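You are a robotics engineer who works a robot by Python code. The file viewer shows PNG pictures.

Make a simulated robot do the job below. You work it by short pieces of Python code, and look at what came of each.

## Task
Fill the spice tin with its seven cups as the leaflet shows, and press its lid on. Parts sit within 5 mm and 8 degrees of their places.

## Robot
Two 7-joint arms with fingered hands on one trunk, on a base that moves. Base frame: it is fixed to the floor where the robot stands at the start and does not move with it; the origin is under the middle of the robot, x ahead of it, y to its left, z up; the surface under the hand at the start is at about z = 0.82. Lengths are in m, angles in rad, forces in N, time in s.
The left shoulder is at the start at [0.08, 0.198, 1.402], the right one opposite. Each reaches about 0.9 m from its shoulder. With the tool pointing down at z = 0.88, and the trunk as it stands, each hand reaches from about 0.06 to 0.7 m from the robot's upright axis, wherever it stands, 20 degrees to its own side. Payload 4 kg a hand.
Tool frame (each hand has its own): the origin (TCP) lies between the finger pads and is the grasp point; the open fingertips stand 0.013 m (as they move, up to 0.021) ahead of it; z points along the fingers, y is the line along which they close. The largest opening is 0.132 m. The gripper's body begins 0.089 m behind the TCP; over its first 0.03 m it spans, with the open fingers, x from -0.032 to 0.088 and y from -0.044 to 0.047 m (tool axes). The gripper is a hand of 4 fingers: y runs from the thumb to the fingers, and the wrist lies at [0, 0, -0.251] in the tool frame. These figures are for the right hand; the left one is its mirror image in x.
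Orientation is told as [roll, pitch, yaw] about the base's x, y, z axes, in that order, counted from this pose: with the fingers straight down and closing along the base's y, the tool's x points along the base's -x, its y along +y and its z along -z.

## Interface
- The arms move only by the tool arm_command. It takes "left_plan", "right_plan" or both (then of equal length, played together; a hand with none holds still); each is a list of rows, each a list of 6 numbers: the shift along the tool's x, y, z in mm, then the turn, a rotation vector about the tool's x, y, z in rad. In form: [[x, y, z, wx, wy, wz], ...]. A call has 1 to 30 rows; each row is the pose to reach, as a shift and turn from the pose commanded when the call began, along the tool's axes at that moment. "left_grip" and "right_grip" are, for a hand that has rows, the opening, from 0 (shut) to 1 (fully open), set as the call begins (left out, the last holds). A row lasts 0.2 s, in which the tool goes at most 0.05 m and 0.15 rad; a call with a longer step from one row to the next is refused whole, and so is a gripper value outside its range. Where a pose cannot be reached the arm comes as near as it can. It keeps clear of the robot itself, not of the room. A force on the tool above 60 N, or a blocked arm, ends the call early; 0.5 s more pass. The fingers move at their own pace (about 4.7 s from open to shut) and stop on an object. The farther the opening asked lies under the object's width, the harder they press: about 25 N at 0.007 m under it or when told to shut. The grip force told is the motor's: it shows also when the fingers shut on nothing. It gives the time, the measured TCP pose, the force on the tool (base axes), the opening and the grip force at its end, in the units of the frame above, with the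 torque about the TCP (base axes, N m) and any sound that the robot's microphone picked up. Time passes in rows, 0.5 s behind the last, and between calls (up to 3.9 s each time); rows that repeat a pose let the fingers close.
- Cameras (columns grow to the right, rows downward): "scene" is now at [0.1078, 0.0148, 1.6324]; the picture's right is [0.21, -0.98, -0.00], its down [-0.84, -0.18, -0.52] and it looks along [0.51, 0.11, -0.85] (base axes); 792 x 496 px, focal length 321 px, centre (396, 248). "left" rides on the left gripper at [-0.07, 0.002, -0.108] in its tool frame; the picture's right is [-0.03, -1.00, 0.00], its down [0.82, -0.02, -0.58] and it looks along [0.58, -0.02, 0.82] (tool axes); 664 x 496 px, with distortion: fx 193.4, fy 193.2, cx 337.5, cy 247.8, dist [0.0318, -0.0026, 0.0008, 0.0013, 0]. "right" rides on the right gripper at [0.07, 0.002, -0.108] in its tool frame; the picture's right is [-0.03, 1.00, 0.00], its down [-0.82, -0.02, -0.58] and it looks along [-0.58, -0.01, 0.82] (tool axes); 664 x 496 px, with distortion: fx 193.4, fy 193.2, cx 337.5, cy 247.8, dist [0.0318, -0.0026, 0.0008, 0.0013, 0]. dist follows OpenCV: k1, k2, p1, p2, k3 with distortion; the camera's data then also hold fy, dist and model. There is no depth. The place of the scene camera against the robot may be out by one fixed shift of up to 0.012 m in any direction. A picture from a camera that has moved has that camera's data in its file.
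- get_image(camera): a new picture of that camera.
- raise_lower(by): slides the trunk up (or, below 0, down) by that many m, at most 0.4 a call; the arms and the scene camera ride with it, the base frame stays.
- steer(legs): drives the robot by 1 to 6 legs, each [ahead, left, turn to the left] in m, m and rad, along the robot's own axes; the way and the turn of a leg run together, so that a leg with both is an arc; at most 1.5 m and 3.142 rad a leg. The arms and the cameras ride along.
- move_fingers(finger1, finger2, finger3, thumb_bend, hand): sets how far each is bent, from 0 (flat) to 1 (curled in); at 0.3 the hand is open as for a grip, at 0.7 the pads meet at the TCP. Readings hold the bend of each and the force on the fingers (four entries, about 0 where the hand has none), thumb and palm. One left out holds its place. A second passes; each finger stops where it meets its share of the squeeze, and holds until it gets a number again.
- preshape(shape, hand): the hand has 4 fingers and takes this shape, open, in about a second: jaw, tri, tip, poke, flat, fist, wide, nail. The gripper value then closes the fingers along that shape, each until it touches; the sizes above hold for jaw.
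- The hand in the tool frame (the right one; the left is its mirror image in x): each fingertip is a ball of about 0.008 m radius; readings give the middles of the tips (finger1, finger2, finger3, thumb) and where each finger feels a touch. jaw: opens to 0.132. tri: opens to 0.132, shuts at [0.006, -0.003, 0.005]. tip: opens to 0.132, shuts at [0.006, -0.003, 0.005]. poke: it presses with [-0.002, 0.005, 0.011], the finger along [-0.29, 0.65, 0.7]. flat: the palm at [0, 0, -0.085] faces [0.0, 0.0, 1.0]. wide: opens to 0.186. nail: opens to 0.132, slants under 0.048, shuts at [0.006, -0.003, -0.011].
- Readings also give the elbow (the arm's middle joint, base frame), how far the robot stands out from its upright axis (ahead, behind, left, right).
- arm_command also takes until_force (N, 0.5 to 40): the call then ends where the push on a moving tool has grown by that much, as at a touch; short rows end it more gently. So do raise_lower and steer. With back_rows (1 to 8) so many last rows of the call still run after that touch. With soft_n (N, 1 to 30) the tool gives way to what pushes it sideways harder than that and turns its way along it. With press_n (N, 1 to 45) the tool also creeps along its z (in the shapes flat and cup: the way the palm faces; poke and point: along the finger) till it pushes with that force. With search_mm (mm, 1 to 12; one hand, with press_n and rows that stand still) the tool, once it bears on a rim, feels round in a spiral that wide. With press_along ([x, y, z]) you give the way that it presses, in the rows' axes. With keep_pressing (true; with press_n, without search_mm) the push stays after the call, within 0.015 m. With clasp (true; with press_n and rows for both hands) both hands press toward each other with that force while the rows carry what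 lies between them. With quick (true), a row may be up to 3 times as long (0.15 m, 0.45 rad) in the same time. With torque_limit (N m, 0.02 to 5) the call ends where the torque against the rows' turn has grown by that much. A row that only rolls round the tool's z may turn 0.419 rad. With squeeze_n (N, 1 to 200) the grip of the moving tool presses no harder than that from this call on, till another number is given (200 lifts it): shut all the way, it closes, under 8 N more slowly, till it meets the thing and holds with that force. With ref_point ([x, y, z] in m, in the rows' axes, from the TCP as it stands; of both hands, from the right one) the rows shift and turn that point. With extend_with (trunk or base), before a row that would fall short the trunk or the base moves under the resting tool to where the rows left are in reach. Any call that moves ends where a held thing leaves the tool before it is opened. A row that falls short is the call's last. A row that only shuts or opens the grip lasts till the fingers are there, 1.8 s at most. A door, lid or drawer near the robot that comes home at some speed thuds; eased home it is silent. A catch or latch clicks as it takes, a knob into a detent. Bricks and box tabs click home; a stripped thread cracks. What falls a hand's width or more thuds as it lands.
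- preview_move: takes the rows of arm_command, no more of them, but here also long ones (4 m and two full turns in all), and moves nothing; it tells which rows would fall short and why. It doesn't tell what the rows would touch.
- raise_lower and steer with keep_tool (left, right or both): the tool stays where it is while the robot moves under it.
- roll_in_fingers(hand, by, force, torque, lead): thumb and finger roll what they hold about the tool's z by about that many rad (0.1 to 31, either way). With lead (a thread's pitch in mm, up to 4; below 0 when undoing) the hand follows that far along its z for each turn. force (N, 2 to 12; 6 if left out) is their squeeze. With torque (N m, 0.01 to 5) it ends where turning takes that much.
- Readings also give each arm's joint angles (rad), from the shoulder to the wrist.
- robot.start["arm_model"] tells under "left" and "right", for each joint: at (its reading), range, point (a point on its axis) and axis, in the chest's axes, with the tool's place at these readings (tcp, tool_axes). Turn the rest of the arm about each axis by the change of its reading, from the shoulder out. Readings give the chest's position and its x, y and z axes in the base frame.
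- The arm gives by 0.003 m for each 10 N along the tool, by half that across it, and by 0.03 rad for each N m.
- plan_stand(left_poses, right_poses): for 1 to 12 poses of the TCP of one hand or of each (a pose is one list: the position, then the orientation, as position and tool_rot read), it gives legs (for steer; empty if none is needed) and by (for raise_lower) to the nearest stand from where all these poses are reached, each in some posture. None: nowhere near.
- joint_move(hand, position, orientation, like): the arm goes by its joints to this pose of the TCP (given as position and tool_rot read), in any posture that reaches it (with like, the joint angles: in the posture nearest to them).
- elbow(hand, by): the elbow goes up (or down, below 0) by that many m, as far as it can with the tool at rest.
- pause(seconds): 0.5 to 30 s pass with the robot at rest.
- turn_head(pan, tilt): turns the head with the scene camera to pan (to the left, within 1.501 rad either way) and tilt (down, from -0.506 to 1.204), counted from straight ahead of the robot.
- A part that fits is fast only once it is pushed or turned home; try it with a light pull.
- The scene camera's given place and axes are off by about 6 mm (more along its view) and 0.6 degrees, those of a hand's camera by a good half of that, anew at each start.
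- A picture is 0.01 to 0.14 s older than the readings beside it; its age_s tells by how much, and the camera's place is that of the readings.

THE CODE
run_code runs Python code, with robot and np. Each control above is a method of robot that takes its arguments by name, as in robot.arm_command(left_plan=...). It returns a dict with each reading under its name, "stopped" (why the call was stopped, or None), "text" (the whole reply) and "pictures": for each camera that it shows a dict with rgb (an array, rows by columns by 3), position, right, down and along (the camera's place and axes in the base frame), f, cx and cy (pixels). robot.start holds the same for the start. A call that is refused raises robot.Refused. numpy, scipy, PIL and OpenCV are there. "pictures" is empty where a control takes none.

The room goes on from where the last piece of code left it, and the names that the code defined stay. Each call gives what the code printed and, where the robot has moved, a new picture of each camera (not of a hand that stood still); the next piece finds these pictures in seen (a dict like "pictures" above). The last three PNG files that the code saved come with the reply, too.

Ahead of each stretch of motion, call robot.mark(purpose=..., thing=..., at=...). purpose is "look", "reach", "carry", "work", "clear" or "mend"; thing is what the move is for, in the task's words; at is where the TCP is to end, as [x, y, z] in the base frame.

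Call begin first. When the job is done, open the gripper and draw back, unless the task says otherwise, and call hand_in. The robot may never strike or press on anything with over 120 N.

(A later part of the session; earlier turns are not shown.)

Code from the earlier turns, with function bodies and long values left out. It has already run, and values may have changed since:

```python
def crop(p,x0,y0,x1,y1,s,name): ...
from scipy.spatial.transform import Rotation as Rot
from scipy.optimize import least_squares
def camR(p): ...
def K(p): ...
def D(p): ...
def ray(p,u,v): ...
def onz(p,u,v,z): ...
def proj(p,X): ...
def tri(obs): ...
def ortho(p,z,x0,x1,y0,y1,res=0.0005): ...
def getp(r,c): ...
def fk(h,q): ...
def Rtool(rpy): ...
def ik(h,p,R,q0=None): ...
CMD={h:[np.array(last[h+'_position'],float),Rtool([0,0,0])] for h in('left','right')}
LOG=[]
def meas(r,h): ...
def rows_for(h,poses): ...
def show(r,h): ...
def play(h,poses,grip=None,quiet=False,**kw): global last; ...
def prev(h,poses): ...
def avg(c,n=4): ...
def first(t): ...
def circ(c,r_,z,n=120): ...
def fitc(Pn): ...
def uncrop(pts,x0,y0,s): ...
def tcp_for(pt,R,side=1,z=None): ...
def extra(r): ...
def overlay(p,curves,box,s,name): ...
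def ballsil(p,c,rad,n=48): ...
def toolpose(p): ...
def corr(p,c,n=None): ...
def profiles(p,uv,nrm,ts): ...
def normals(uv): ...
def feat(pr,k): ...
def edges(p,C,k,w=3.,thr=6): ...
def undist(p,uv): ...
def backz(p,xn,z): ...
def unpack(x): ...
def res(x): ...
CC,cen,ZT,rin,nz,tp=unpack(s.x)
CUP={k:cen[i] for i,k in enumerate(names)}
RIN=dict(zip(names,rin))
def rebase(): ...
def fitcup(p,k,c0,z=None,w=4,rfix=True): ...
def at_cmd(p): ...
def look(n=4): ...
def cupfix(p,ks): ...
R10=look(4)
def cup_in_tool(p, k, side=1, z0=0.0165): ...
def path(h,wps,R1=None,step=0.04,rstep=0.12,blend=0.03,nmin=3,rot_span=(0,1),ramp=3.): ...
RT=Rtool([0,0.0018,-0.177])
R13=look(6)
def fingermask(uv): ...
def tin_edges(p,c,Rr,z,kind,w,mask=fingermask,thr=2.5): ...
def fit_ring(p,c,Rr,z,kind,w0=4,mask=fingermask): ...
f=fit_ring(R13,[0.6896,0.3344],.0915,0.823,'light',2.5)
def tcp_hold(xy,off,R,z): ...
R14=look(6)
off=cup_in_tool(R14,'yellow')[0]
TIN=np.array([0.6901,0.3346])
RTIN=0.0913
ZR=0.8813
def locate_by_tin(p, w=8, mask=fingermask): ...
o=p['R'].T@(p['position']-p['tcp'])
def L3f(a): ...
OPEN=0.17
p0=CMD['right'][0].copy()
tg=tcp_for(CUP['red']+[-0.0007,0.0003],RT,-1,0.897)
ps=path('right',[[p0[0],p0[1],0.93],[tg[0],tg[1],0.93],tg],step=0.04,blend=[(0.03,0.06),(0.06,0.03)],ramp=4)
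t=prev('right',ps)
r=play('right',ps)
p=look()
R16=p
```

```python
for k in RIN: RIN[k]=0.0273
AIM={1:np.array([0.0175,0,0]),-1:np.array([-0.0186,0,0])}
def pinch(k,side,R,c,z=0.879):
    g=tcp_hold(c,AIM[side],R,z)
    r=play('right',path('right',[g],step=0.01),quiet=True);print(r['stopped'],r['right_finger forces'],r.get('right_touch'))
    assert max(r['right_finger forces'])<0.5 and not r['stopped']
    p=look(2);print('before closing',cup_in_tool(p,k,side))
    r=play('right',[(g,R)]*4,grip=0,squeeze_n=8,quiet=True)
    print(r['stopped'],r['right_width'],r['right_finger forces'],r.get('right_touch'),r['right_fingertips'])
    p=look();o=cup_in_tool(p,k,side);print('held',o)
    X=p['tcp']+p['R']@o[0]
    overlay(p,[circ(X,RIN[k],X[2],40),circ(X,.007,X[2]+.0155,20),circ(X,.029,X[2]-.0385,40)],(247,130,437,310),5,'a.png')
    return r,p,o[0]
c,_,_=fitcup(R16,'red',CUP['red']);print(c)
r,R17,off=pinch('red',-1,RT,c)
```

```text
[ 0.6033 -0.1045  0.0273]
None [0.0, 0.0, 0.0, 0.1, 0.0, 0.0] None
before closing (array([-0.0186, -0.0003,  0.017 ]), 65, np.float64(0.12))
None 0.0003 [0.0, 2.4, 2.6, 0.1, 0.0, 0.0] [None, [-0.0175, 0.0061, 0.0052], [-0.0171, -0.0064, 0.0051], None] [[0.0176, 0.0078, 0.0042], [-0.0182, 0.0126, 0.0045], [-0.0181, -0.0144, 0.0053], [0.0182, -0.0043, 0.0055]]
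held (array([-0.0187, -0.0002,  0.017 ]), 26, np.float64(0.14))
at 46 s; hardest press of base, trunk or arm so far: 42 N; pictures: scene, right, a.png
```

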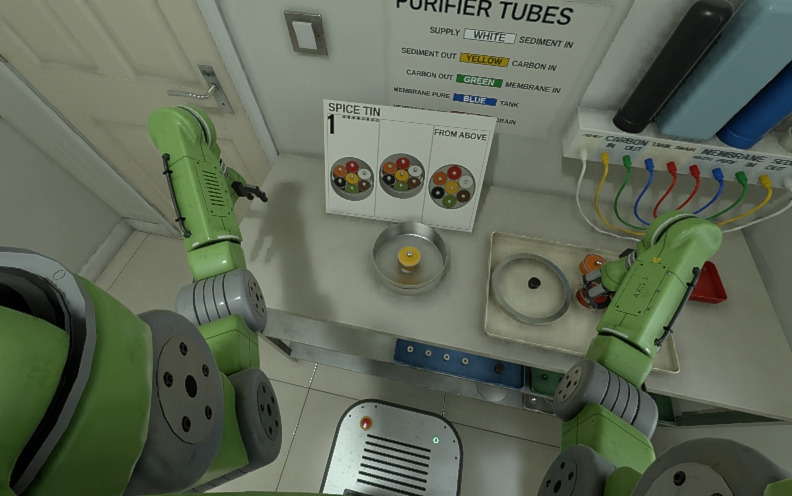

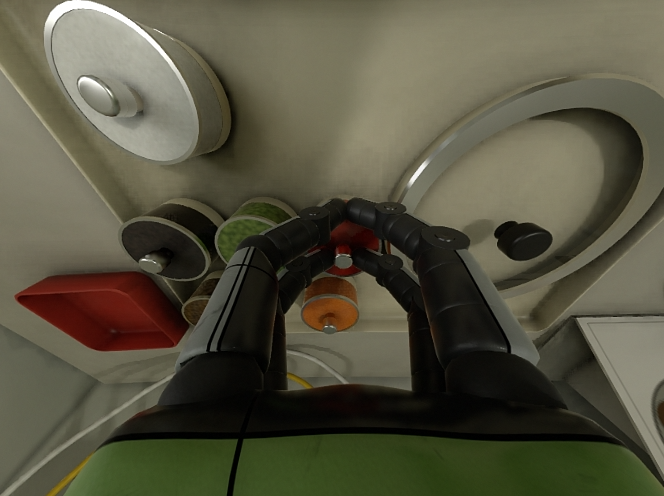

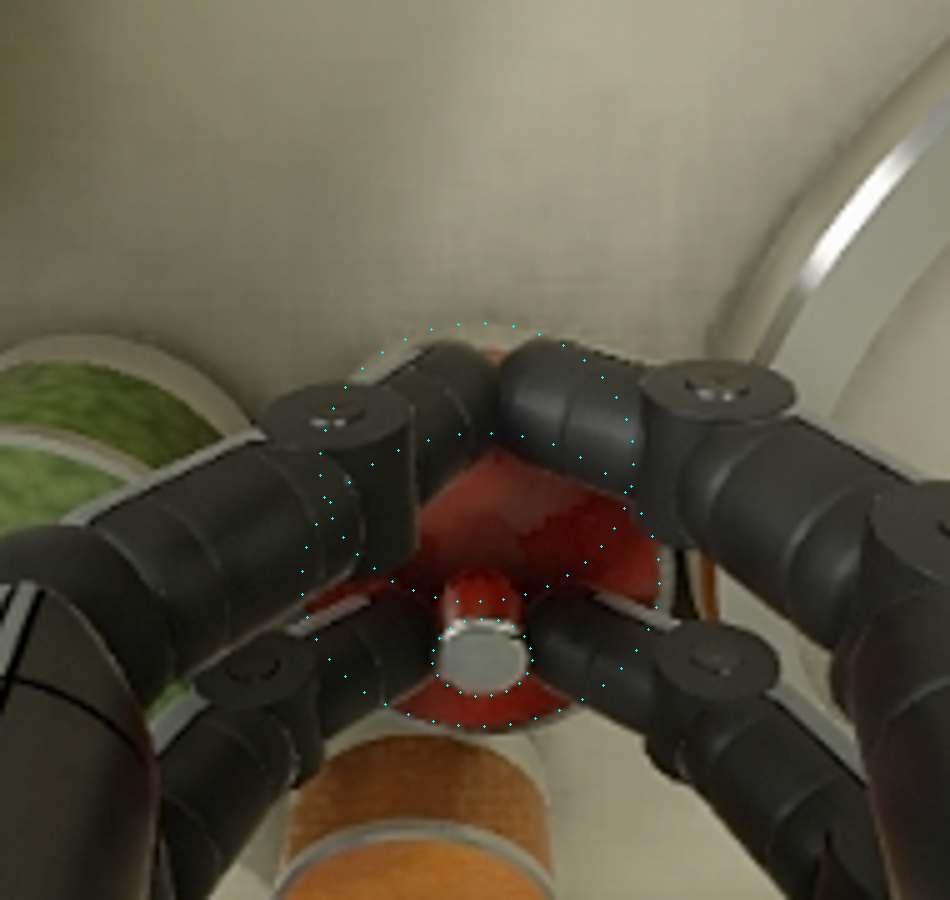

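```python
print('\n'.join(l for l in r['text'].split('\n') if l.startswith('right_')))
print([ (x[2]['clock'],x[2]['right_contact_force'][2]) for x in LOG[2:]])
```

```text
right_position: [0.5853, -0.1005, 0.8783]
right_tool_rot: [0.001, 0.002, -0.177]
right_contact_force: [0.1, -0.8, -0.3]
right_mean force: [0.17, -0.2, -0.02]
right_torque: [0.0, 0.02, -0.01]
right_width: 0.0003
right_grasp_force: 3.2
right_shape: tri
right_bend: [0.7, 0.67, 0.67, 0.7]
right_finger forces: [0.0, 2.4, 2.6, 0.1, 0.0, 0.0]
right_fingertips: [[0.0176, 0.0078, 0.0042], [-0.0182, 0.0126, 0.0045], [-0.0181, -0.0144, 0.0053], [0.0182, -0.0043, 0.0055]]
right_touch: [-, [-0.0175, 0.0061, 0.0052], [-0.0171, -0.0064, 0.0051], -]
right_joint angles: [0.435, 0.019, 0.723, 1.126, 2.246, 2.379, 0.243]
right_elbow: [0.338, 0.0733, 1.0771]
[(13.2, 0.2), (15.6, 2.4), (16.2, 0.1), (17.4, -0.3), (23.8, 0.2), (24.9, 0.0), (27.1, -0.4), (28.1, -1.3), (33.7, -0.1), (35.2, -0.5), (36.9, 0.4), (38.2, -0.1), (42.7, 0.0), (44.0, -0.1), (45.9, -0.3)]
at 46 s; hardest press of base, trunk or arm so far: 42 N; pictures: none, as the robot has not moved
```

```python
r=robot.move_fingers(finger2=0.76,finger3=0.76,hand='right');show(r,'right');print(r.get('right_touch'),r['right_bend'])
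p=look();o=cup_in_tool(p,'red',-1);print(o);R18=p
X=p['tcp']+p['R']@o[0]
overlay(p,[circ(X,.0273,X[2],40),circ(X,.007,X[2]+.0155,20),circ(X,.029,X[2]-.0385,40)],(247,130,437,310),5,'a.png')
```

```text
stopped None t 46.8
  position [0.5854, -0.1004, 0.8783]
  tool_rot [0.001, 0.002, -0.177]
  contact_force [-0.5, -0.1, -0.3]
  torque [0.0, 0.0, 0.0]
  width 0.0002
  grasp_force 3.2
  finger forces [0.0, 2.8, 3.1, 0.0, 0.0, 0.0]
  fingertips [[0.0176, 0.0078, 0.0042], [-0.018, 0.0121, 0.0053], [-0.0181, -0.0144, 0.0053], [0.0182, -0.0043, 0.0055]]
  joint angles [0.435, 0.019, 0.723, 1.126, 2.246, 2.379, 0.243]
[None, [-0.0167, 0.0055, 0.0046], [-0.0169, -0.0079, 0.0054], None] [0.7, 0.68, 0.67, 0.7]
(array([-0.0183, -0.0004,  0.0165]), 25, np.float64(0.15))
at 47 s; hardest press of base, trunk or arm so far: 42 N; pictures: scene, a.png
```

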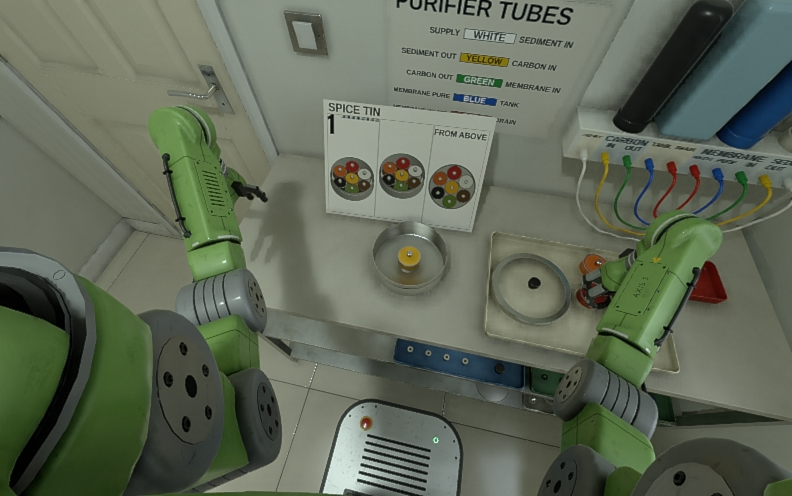

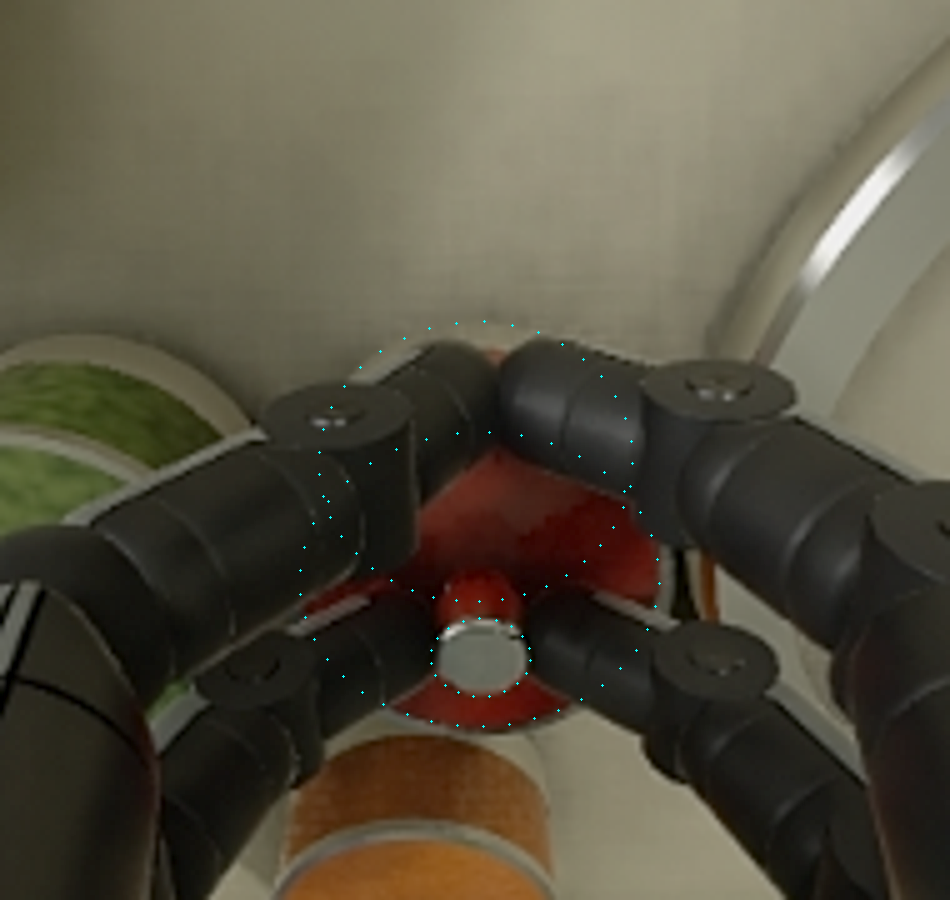

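```python
AIM={1:np.array([0.0168,0,0]),-1:np.array([-0.0202,0,0])}
LAY=np.radians(-9.3);SP=0.0602
ANG=dict(red=0,orange=60,black=120,green=180,brown=240,white=300)
def slot(k): a=LAY+np.radians(ANG[k]);return TIN+SP*np.array([np.cos(a),np.sin(a)])
robot.mark(purpose='carry',thing='red cup',at=L3f(tcp_hold(slot('red'),off,RT,0.879)))
p0=CMD['right'][0].copy()
r=play('right',[(p0+[0,0,d],RT) for d in(0.002,0.006,0.010)],squeeze_n=18);print(r.get('right_touch'))
p=look();o=cup_in_tool(p,'red',-1);print(o);R19=p
X=p['tcp']+p['R']@off
overlay(p,[circ(X,.0273,X[2],40),circ(X,.007,X[2]+.0155,20),circ(X,.029,X[2]-.0385,40)],(247,130,437,310),5,'a.png')
```

```text
stopped None t 47.7
  position [0.5849, -0.1006, 0.8889]
  tool_rot [0.001, 0.002, -0.177]
  contact_force [0.7, -0.3, -0.8]
  torque [0.0, -0.03, 0.01]
  width 0.0002
  grasp_force 2.8
  finger forces [0.0, 2.7, 2.8, 0.0, 0.0, 0.0]
  fingertips [[0.0176, 0.0078, 0.0042], [-0.018, 0.0121, 0.0053], [-0.0181, -0.0144, 0.0053], [0.0182, -0.0043, 0.0055]]
  joint angles [0.435, 0.01, 0.756, 1.122, 2.218, 2.421, 0.211]
  meas-cmd mm [-0.1  0.6 -0.1]
[None, [-0.0167, 0.0067, 0.005], [-0.0171, -0.0072, 0.0051], None]
(array([-0.0187, -0.0001,  0.0173]), 25, np.float64(0.15))
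at 48 s; hardest press of base, trunk or arm so far: 42 N; pictures: scene, right, a.png
```

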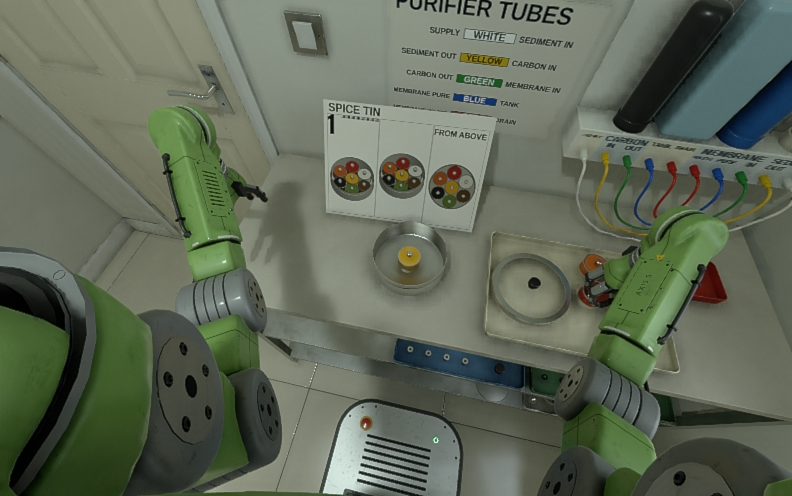

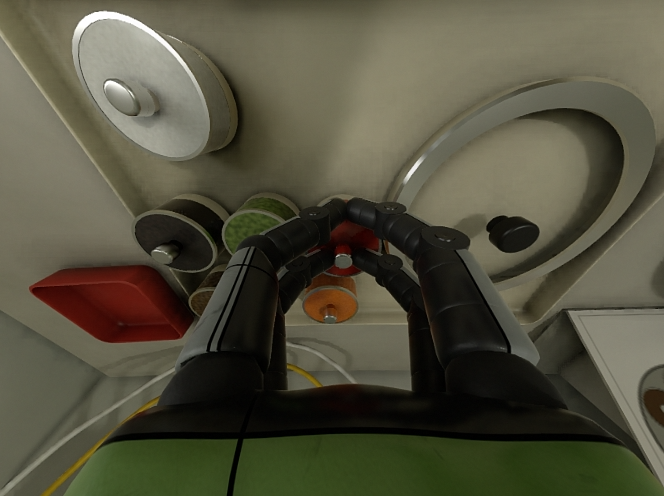

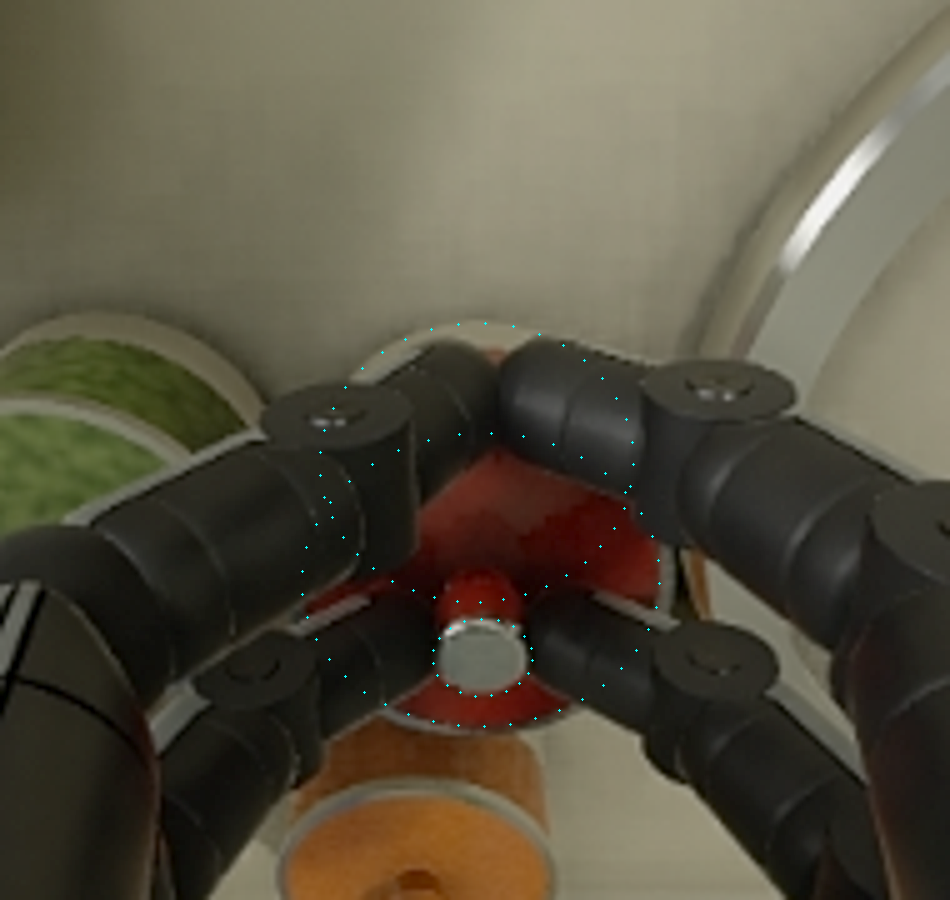

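```python
def carry(k,off,R,side,zc=0.962,zh=0.943):
    p0=CMD['right'][0].copy();tg=tcp_hold(slot(k),off,R,zh)
    ps=path('right',[[p0[0],p0[1],zc],[tg[0],tg[1],zc],tg],R,step=0.03,blend=[(0.028,0.06),(0.05,0.019)],ramp=6)
    t=prev('right',ps);assert t.startswith('every'),t
    r=play('right',ps);print(len(ps),r.get('right_touch'),[l for l in r['text'].split('\n') if 'lean' in l or 'sound' in l])
    assert not r['stopped']
    return (r,)+survey(k,side)
PLACED={'yellow':np.array([0.6896,0.3349])}
def survey(k,side):
    p=look();o=cup_in_tool(p,k,side);X=p['tcp']+p['R']@o[0];t=locate_by_tin(p);d=t[0]-np.r_[TIN,ZR]
    print('read-cmd',p['read']-p['tcp'],'held',o,'tin seen off by',(d*1000).round(1),t[1:],'cup-slot',((X[:2]-d[:2]-slot(k))*1000).round(1))
    cur=[circ(t[0],RTIN,t[0][2],180),circ(X,.0273,X[2],40),circ(X,.029,X[2]-.0385,40)]
    for j,c in PLACED.items():
        f=fitcup(p,j,c+d[:2],ZT+d[2],w=2.5);print('  ',j,((f[0][:2]-d[:2]-c)*1000).round(1),f[1:]);cur.append(circ(c+d[:2],.0273,ZT+d[2],40))
    overlay(p,cur,(160,0,520,350),3.5,'a.png')
    return p,o[0],d
r,R20,o,d=carry('red',off,RT,-1)
```

```text
stopped None t 53.1
  position [0.7328, 0.33, 0.9432]
  tool_rot [0.001, 0.002, -0.177]
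  contact_force [-0.5, 0.0, -1.1]
  torque [-0.01, 0.03, 0.01]
  width 0.0002
  grasp_force 3.0
  finger forces [0.0, 2.8, 2.7, 0.0, 0.1, 0.0]
  fingertips [[0.0176, 0.0078, 0.0042], [-0.018, 0.0121, 0.0053], [-0.0173, -0.0136, 0.005], [0.0182, -0.0043, 0.0055]]
  joint angles [-0.504, 0.569, 0.295, 1.07, 2.15, 2.51, 1.084]
  meas-cmd mm [1.6 1.7 0.2]
24 [None, [-0.0165, 0.0063, 0.0048], [-0.0173, -0.0073, 0.0052], None] []
read-cmd [ 0.0018  0.0009 -0.0003] held (array([-0.02  , -0.0001,  0.0183]), 21, np.float64(0.14)) tin seen off by [ 0.3 -1.5  1. ] (83, np.float64(0.09)) cup-slot [1.1 1.3]
   yellow [ 0.1 -0.1] (91, np.float64(0.07))
at 53 s; hardest press of base, trunk or arm so far: 42 N; pictures: scene, right, a.png
```

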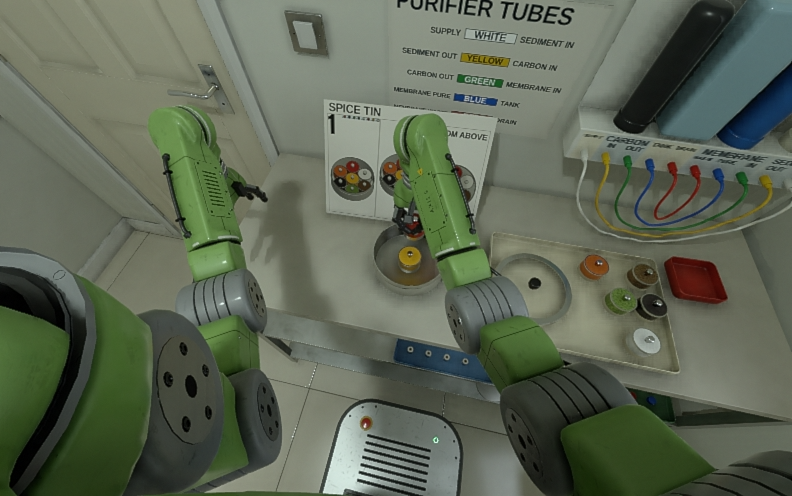

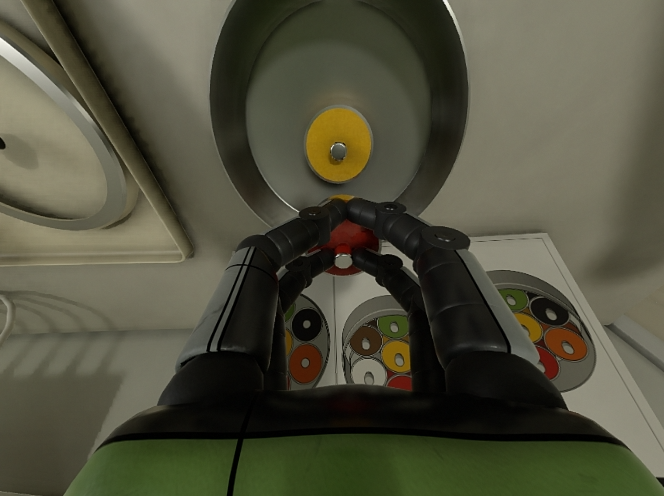

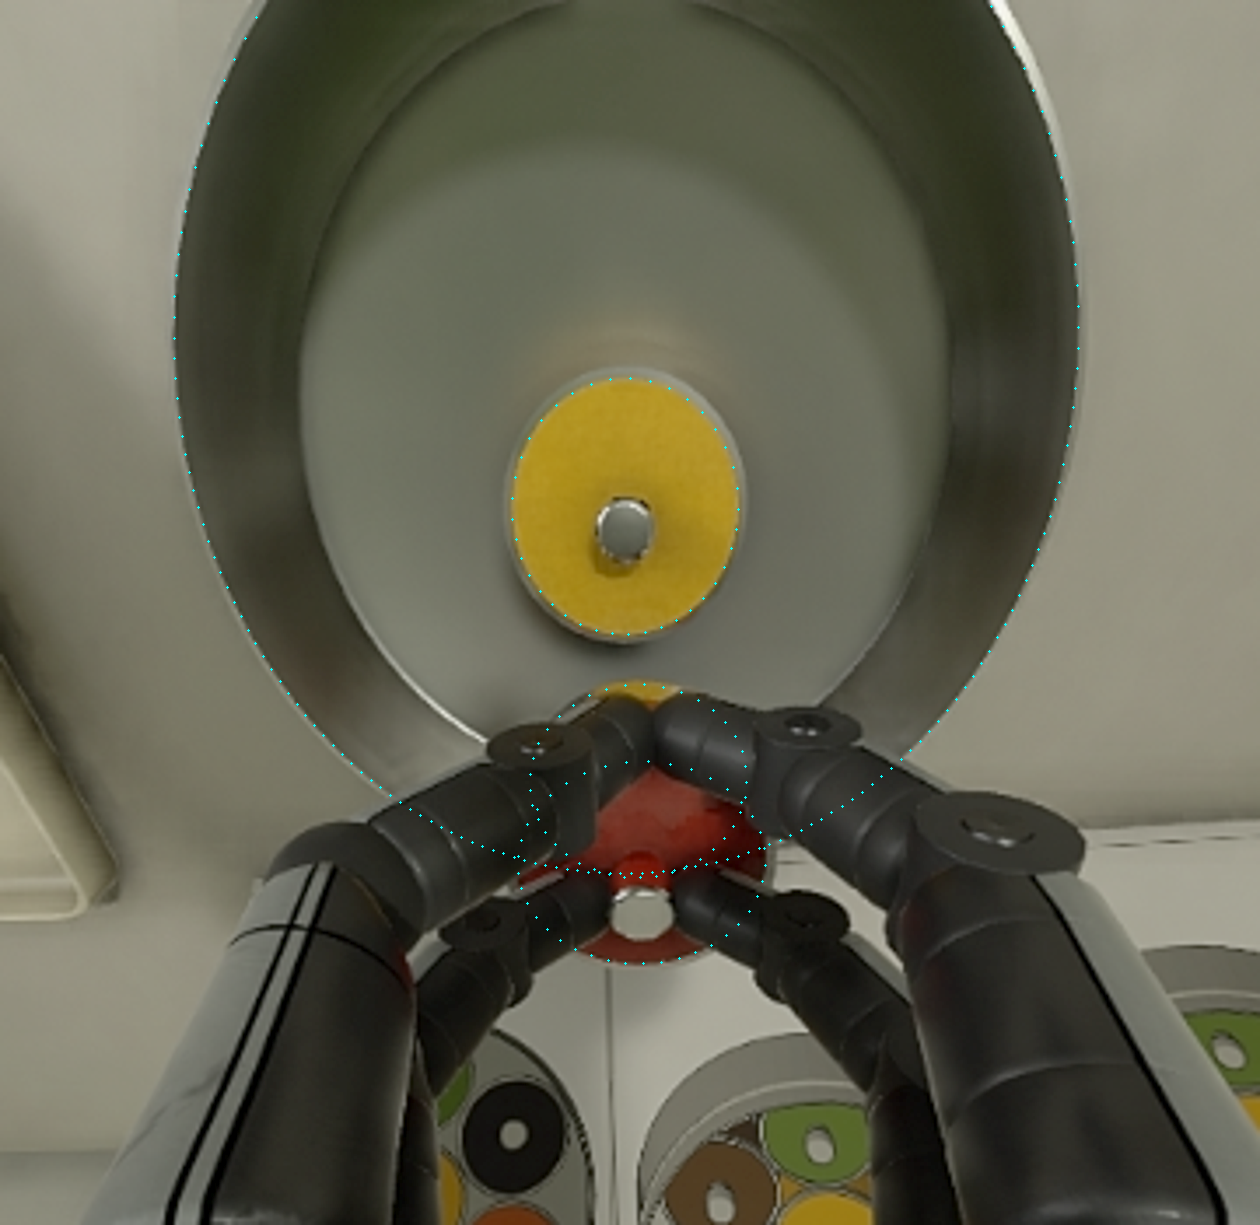

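```python
def knobshift(pa,pb,uv,h=9):
    # centroid of the grey knob top in two pictures
    out=[]
    for p in(pa,pb):
        u,v=int(uv[0]),int(uv[1]);w=p['rgb'][v-h:v+h+1,u-h-2:u+h+3,2].astype(float);m=np.clip(w/np.percentile(w,65),0,1);m=np.clip((m-.45)/.3,0,1)
        yy,xx=np.mgrid[v-h:v+h+1,u-h-2:u+h+3];out.append(np.array([(m*xx).sum(),(m*yy).sum()])/m.sum())
    return out
ks=knobshift(R17,R20,(343,261));print(ks)
assert np.linalg.norm(ks[0]-ks[1])<0.8
SP=0.0604
def lower(k,off,R,d,side,zend=None):
    z=(ZT+off[2]-0.0003) if zend is None else zend
    tg=tcp_hold(slot(k)+d[:2],off,R,z);p0=CMD['right'][0].copy()
    zs=np.linspace(p0[2]-0.003,z,14)
    r=play('right',[(np.r_[tg[:2],q],R) for q in zs],until_force=2.5);print(r.get('right_touch'))
    if r['stopped']: CMD['right'][0][2]=r['right_position'][2]-0.0008
    return (r,)+survey(k,side)
r,R21,o,d2=lower('red',off,RT,d*[1,0.85,1],-1)
```

```text
[array([342.7655, 260.4316]), array([342.8634, 260.4898])]
stopped stopped in row 14 (right hand): the force on the tool changed by as much as was asked; the commanded pose now lies on the row's line, as far along as the tool got t 57.4
  position [0.7338, 0.3272, 0.8782]
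  tool_rot [0.001, 0.004, -0.177]
  contact_force [0.0, -0.8, 0.9]
  torque [-0.01, 0.01, -0.03]
  width 0.0002
  grasp_force 2.8
  finger forces [0.1, 2.9, 3.0, 0.1, 0.0, 0.0]
  fingertips [[0.0176, 0.0078, 0.0042], [-0.018, 0.0121, 0.0053], [-0.0173, -0.0136, 0.005], [0.0182, -0.0043, 0.0055]]
  joint angles [-0.497, 0.597, 0.138, 1.042, 2.353, 2.222, 1.279]
  meas-cmd mm [ 2.1  0.2 -0. ]
[None, [-0.0168, 0.0065, 0.0054], [-0.0168, -0.0062, 0.0043], None]
Traceback (most recent call last):
  File "code38", line 18, in lower
    return (r,)+survey(k,side)
                ~~~~~~^^^^^^^^
  File "code37", line 11, in survey
    p=look();o=cup_in_tool(p,k,side);X=p['tcp']+p['R']@o[0];t=locate_by_tin(p);d=t[0]-np.r_[TIN,ZR]
               ~~~~~~~~~~~^^^^^^^^^^
  File "code26", line 13, in cup_in_tool
    e,ok=edges(p,C,k,5 if it==0 else 1.5);d=undist(p,e[ok])@camR(p).T@R;o=R.T@(p['position']-p['tcp'])
                                            ~~~~~~^^^^^^^^^
  File "code17", line 28, in undist
    x=cv2.undistortPointsIter(np.array(uv,float).reshape(-1,1,2),K(p),D(p),None,None,(cv2.TERM_CRITERIA_COUNT|cv2.TERM_CRITERIA_EPS,100,1e-9))[:,0];return np.c_[x,np.ones(len(x))]
      ~~~~~~~~~~~~~~~~~~~~~~~^^^^^^^^^^^^^^^^^^^^^^^^^^^^^^^^^^^^^^^^^^^^^^^^^^^^^^^^^^^^^^^^^^^^^^^^^^^^^^^^^^^^^^^^^^^^^^^^^^^^^^^^^^^^^^^^^
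cv2.error: OpenCV(4.12.0) /io/opencv/modules/calib3d/src/undistort.dispatch.cpp:347: error: (-215:Assertion failed) CV_IS_MAT(_src) && CV_IS_MAT(_dst) && (_src->rows == 1 || _src->cols == 1) && (_dst->rows == 1 || _dst->cols == 1) && _src->cols + _src->rows - 1 == _dst->rows + _dst->cols - 1 && (CV_MAT_TYPE(_src->type) == CV_32FC2 || CV_MAT_TYPE(_src->type) == CV_64FC2) && (CV_MAT_TYPE(_dst->type) == CV_32FC2 || CV_MAT_TYPE(_dst->type) == CV_64FC2) in function 'cvUndistortPointsInternal'
at 57 s; hardest press of base, trunk or arm so far: 42 N; pictures: scene, right
```

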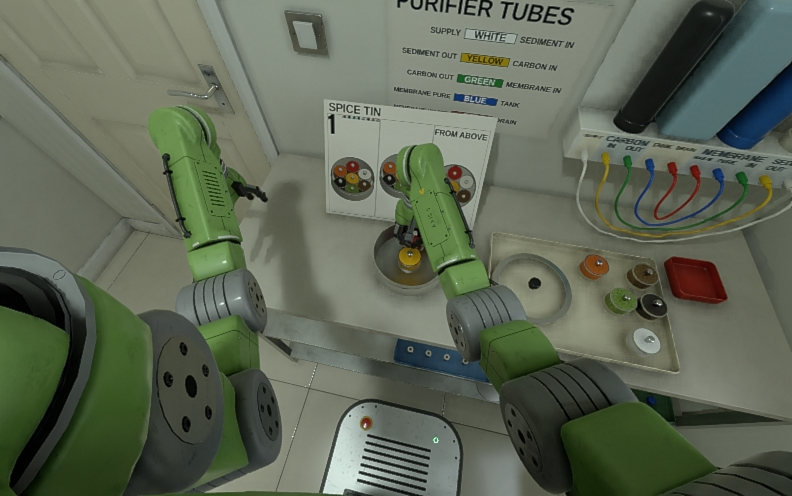

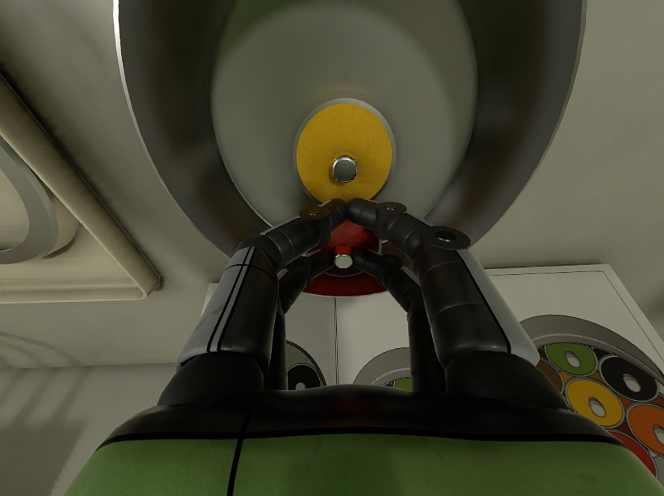

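```python
def survey(k,side):
    p=look();o=(off,)
    if side==1:
        try: print('refit',cup_in_tool(p,k,side))
        except Exception as e: print('no refit')
    X=p['tcp']+p['R']@off;t=locate_by_tin(p);d=t[0]-np.r_[TIN,ZR]
    print('read-cmd',p['read']-p['tcp'],'off',off,'tin seen off by',(d*1000).round(1),t[1:],'cup-slot',((X[:2]-d[:2]-slot(k))*1000).round(1),'top z',round(X[2]-d[2],4))
    cur=[circ(t[0],RTIN,t[0][2],180),circ(X,.0273,X[2],40),circ(X,.007,X[2]+.0155,16),circ(X,.029,X[2]-.0385,40)]
    for j,c in PLACED.items():
        try: f=fitcup(p,j,c+d[:2],ZT+d[2],w=2.5);print('  ',j,((f[0][:2]-d[:2]-c)*1000).round(1),f[1:])
        except Exception as e: print('  ',j,'not seen')
        cur.append(circ(c+d[:2],.0273,ZT+d[2],40));cur.append(circ(c+d[:2],.007,ZT+d[2]+.0155,16))
    overlay(p,cur,(160,0,520,350),3.5,'a.png')
    return p,X[:2]-d[:2],d
R21,xy,d2=survey('red',-1);print(knobshift(R17,R21,(343,261)))
```

```text
read-cmd [ 0.0019 -0.0013  0.0004] off [-0.0187 -0.0002  0.017 ] tin seen off by [-0.2  0.4 -0.3] (60, np.float64(0.07)) cup-slot [ 0.4 -1.8] top z 0.8607
   yellow [ 0.3 -0. ] (76, np.float64(0.09))
[array([342.7655, 260.4316]), array([342.9238, 260.7276])]
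at 57 s; hardest press of base, trunk or arm so far: 42 N; pictures: a.png
```

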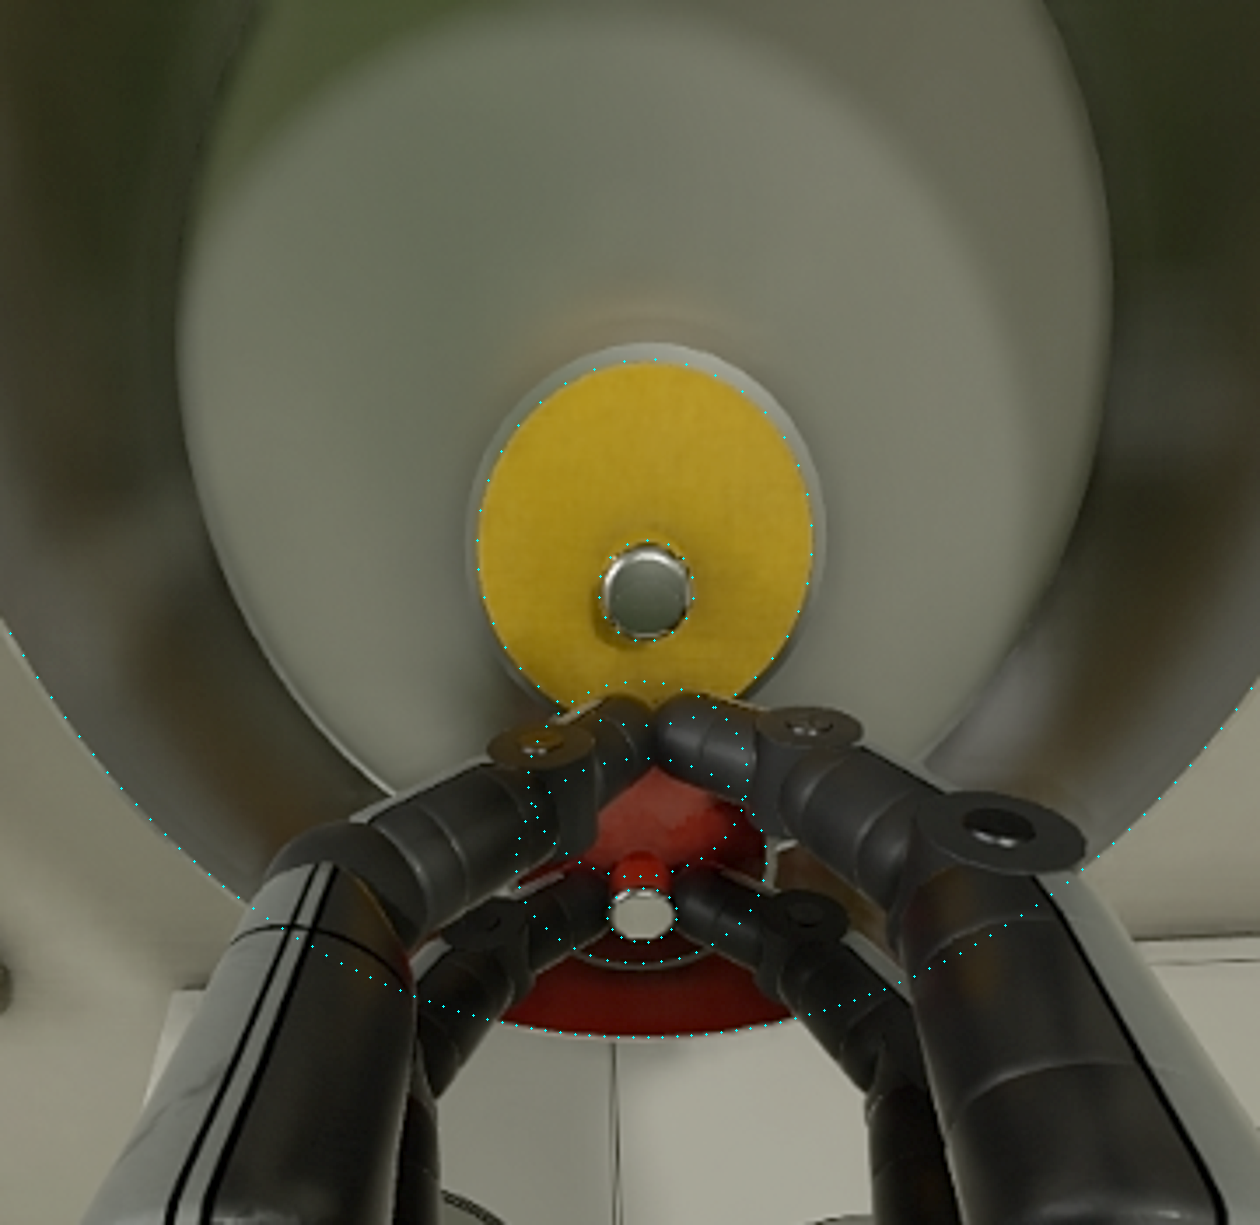

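```python
YAW=dict(red=0,green=0,orange=60,brown=60,white=-60,black=-60);SIDE=dict(red=-1,green=1,orange=-1,brown=1,white=-1,black=1)
def Rk(k): return Rot.from_euler('z',np.radians(YAW[k])).as_matrix()@RT
def release(k):
    p0,R=CMD['right'];p0=p0.copy()
    robot.mark(purpose='clear',thing=k+' cup',at=L3f(p0+[0,0,0.04]))
    r=play('right',[(p0,R)]*2,grip=OPEN,quiet=True);print(r['stopped'],r['right_width'],r['right_finger forces'],r['right_fingertips'])
    assert max(r['right_finger forces'])<0.5 and r['right_width']>0.019
    return look()
def goto_cup(k):
    p0=CMD['right'][0].copy();R=Rk(k)
    tg=tcp_hold(CUP[k]+[-0.0004,0.0004],AIM[SIDE[k]],R,0.897)
    ps=path('right',[[p0[0],p0[1],0.93],[tg[0],tg[1],0.93],tg],R,step=0.04,blend=[(0.026,0.06),(0.06,0.028)],ramp=4,rot_span=(0.08,0.92))
    t=prev('right',ps);assert t.startswith('every'),t
    robot.mark(purpose='reach',thing=k+' cup',at=L3f([tg[0],tg[1],0.879]))
    r=play('right',ps);print([l for l in r['text'].split('\n') if 'lean' in l or 'sound' in l]);assert not r['stopped']
    p=look();print(p['read']-p['tcp']);cupfix(p,[k]);c=fitcup(p,k,CUP[k])[0]
    overlay(p,[circ(c,.0273,ZT,60),circ(c,.007,ZT+.0155,20)],(237,120,437,320),5,'a.png')
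    s=avg('scene',2);overlay(s,[],(365,212,460,302),8,'b.png')
    return r,p,c
CMD['right'][0][2]-=d2[2]
PLACED['red']=xy;LAY=np.arctan2(*(xy-TIN)[::-1]);print(np.degrees(LAY),np.linalg.norm(xy-TIN))
R22=release('red')
r,R23,c=goto_cup('green')
```

```text
-10.885771706538335 0.06115476102189298
None 0.0223 [0.1, 0.1, 0.1, 0.0, 0.0, 0.1] [[0.0179, 0.019, 0.0055], [-0.0183, 0.0199, 0.0049], [-0.018, -0.0184, 0.0048], [0.0176, -0.0192, 0.0065]]
stopped None t 63.7
  position [0.6075, -0.1703, 0.898]
  tool_rot [0.001, 0.002, -0.177]
  contact_force [-0.7, 0.1, -0.1]
  torque [-0.01, 0.02, -0.03]
  width 0.0225
  grasp_force 0.0
  finger forces [0.1, 0.0, 0.0, 0.0, 0.0, 0.0]
  fingertips [[0.0179, 0.019, 0.0055], [-0.0183, 0.0199, 0.0049], [-0.018, -0.0184, 0.0048], [0.0177, -0.021, 0.0056]]
  joint angles [0.524, 0.342, 0.475, 1.038, 2.264, 2.356, 0.169]
  meas-cmd mm [-1.   2.8  1. ]
[]
[-0.0013  0.0017  0.0026]
   green [-0.1 -1. ] -0.23 66 0.1
at 64 s; hardest press of base, trunk or arm so far: 42 N; pictures: scene, right, a.png, b.png
```

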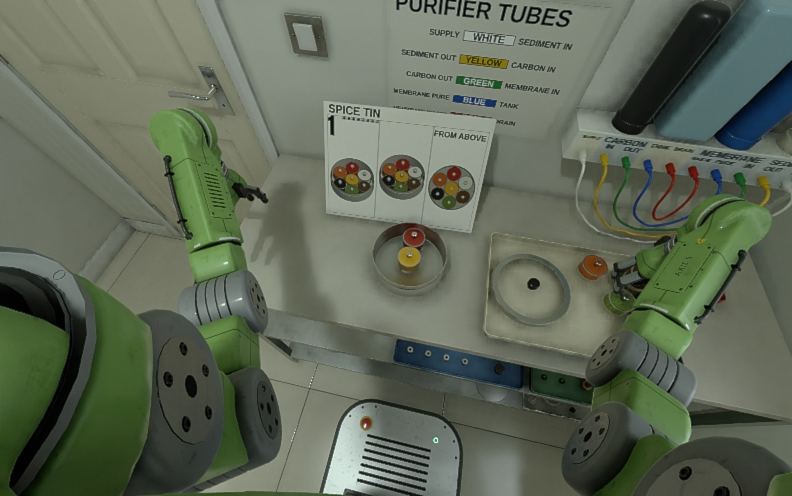

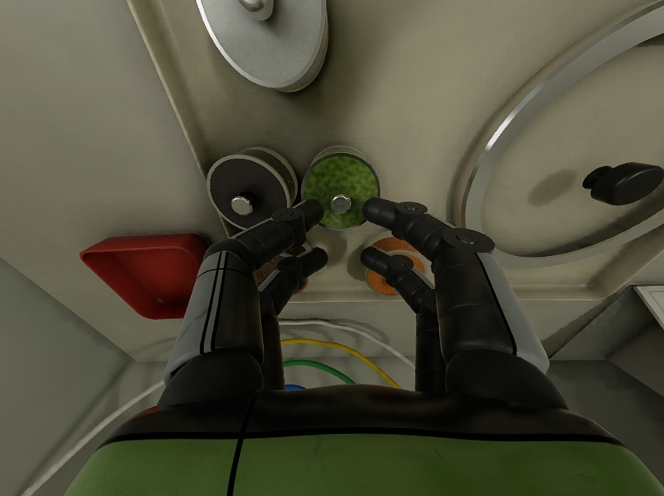

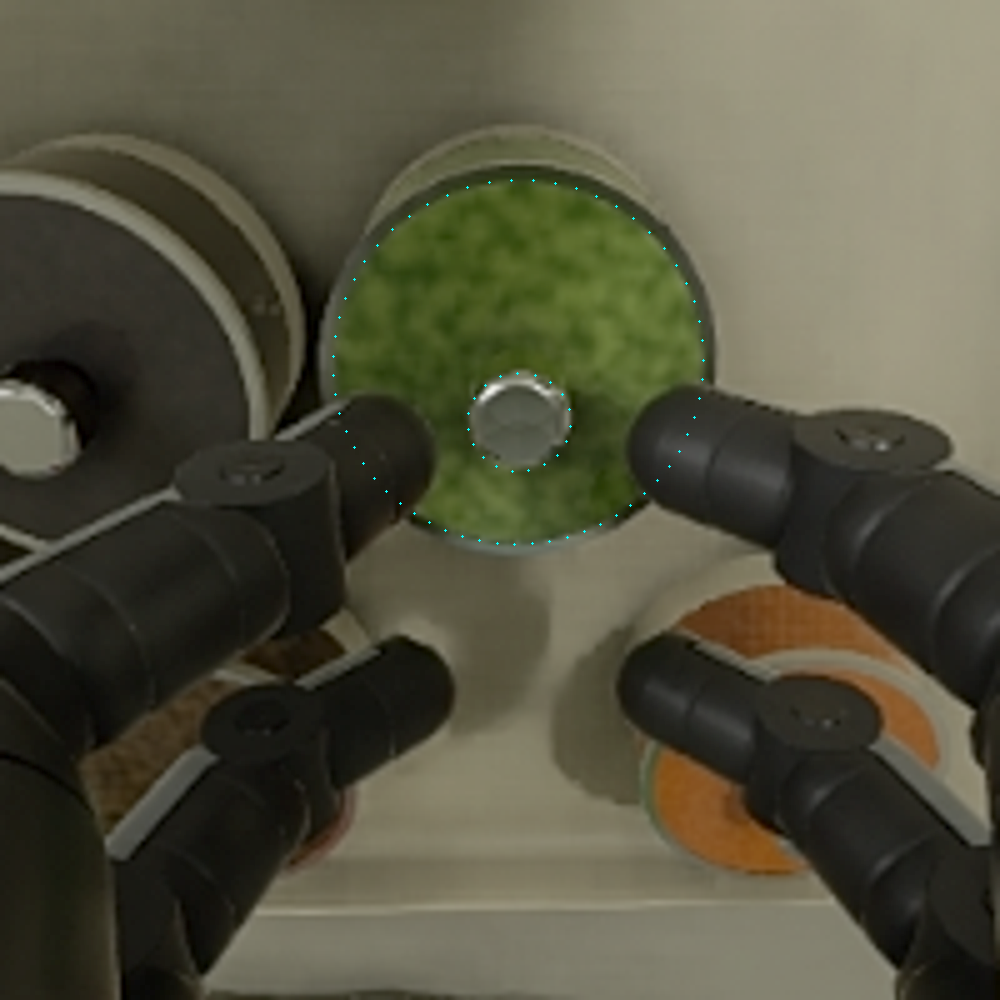

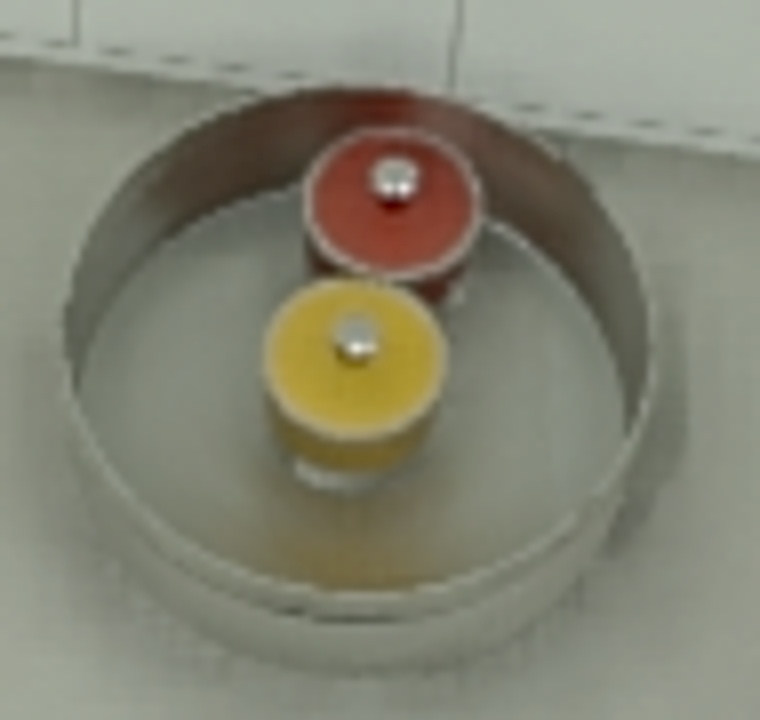

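```python
def pinch(k,p,sq=8):
    side=SIDE[k];R=Rk(k)
    o=cup_in_tool(p,k,side,0.0355);X=p['tcp']+p['R']@o[0];print('cup seen',X,o[1:])
    assert abs(X[2]-ZT)<0.003 and np.linalg.norm(X[:2]-CUP[k])<0.005
    g=X-R@(AIM[side]+[0,0,0.0173])
    r=play('right',path('right',[g],step=0.01),quiet=True);print(r['stopped'],r['right_finger forces'],r.get('right_touch'))
    assert max(r['right_finger forces'])<0.5 and not r['stopped']
    p=look(2);o0=cup_in_tool(p,k,side);print('before closing',o0)
    assert np.linalg.norm((o0[0]-AIM[side])[:2])<0.0022
    r=play('right',[(g,R)]*5,grip=0,squeeze_n=sq,quiet=True)
    print(r['stopped'],r['right_width'],r['right_finger forces'],r.get('right_touch'),r['right_fingertips'])
    p=look();o=o0
    if side==1: o=cup_in_tool(p,k,side);print('held',o)
    X=p['tcp']+p['R']@o[0]
    overlay(p,[circ(X,RIN[k],X[2],40),circ(X,.007,X[2]+.0155,20),circ(X,.029,X[2]-.0385,40)],(247,130,437,310),5,'b.png')
    return r,p,o[0]
def carry(k,zc=0.962,zh=0.943):
    R=Rk(k);p0=CMD['right'][0].copy();tg=tcp_hold(slot(k),off,R,zh)
    ps=path('right',[[p0[0],p0[1],zc],[tg[0],tg[1],zc],tg],R,step=0.032,blend=[(0.028,0.06),(0.05,0.019)],ramp=6)
    t=prev('right',ps);assert t.startswith('every'),t
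    robot.mark(purpose='carry',thing=k+' cup',at=L3f([tg[0],tg[1],0.879]))
    r=play('right',ps);print(len(ps),r.get('right_touch'),[l for l in r['text'].split('\n') if 'lean' in l or 'sound' in l])
    assert not r['stopped']
    return (r,)+survey(k,SIDE[k])
r,R24,off=pinch('green',R23)
ff=r['right_finger forces'];assert not r['stopped'] and min(ff[0],ff[4])>6 and abs(off[0]-0.0168)<0.0015
r,R25,xy,d=carry('green')
```

```text
cup seen [ 0.5927 -0.1716  0.8603] (65, np.float64(0.12))
None [0.0, 0.0, 0.1, 0.1, 0.1, 0.0] None
before closing (array([0.017, 0.001, 0.017]), 53, np.float64(0.12))
None 0.0061 [6.6, 0.1, 0.0, 0.1, 6.7, 0.1] [[0.0184, 0.0076, 0.0048], None, None, [0.0182, -0.0048, 0.0054]] [[0.0175, 0.0124, 0.0052], [-0.0186, 0.0074, 0.0041], [-0.0181, -0.004, 0.0053], [0.0179, -0.0113, 0.005]]
held (array([0.0167, 0.0012, 0.0162]), 49, np.float64(0.08))
stopped None t 73.2
  position [0.6491, 0.342, 0.9438]
  tool_rot [0.001, 0.002, -0.177]
  contact_force [-0.9, 0.6, -0.8]
  torque [0.02, 0.01, 0.0]
  width 0.0061
  grasp_force 8.0
  finger forces [6.7, 0.0, 0.0, 0.0, 6.6, 0.1]
  fingertips [[0.0175, 0.0124, 0.0052], [-0.0186, 0.0074, 0.0041], [-0.0181, -0.004, 0.0053], [0.0179, -0.0113, 0.005]]
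  joint angles [-0.586, 0.194, 0.599, 1.25, 1.918, 2.784, 0.932]
  meas-cmd mm [2.  0.1 0.8]
25 [[0.0183, 0.0087, 0.0047], None, None, [0.018, -0.0061, 0.0061]] []
refit (array([0.0167, 0.0012, 0.0165]), 64, np.float64(0.11))
read-cmd [ 0.0012 -0.0021  0.0014] off [0.0167 0.0012 0.0162] tin seen off by [ 0.1  0.4 -0.9] (51, np.float64(0.14)) cup-slot [-0.  -0.5] top z 0.9277
   yellow [-0.3 -0.1] (19, np.float64(0.19))
   red [-2.2 -0. ] (30, np.float64(0.15))
at 73 s; hardest press of base, trunk or arm so far: 42 N; pictures: scene, right, b.png, a.png
```

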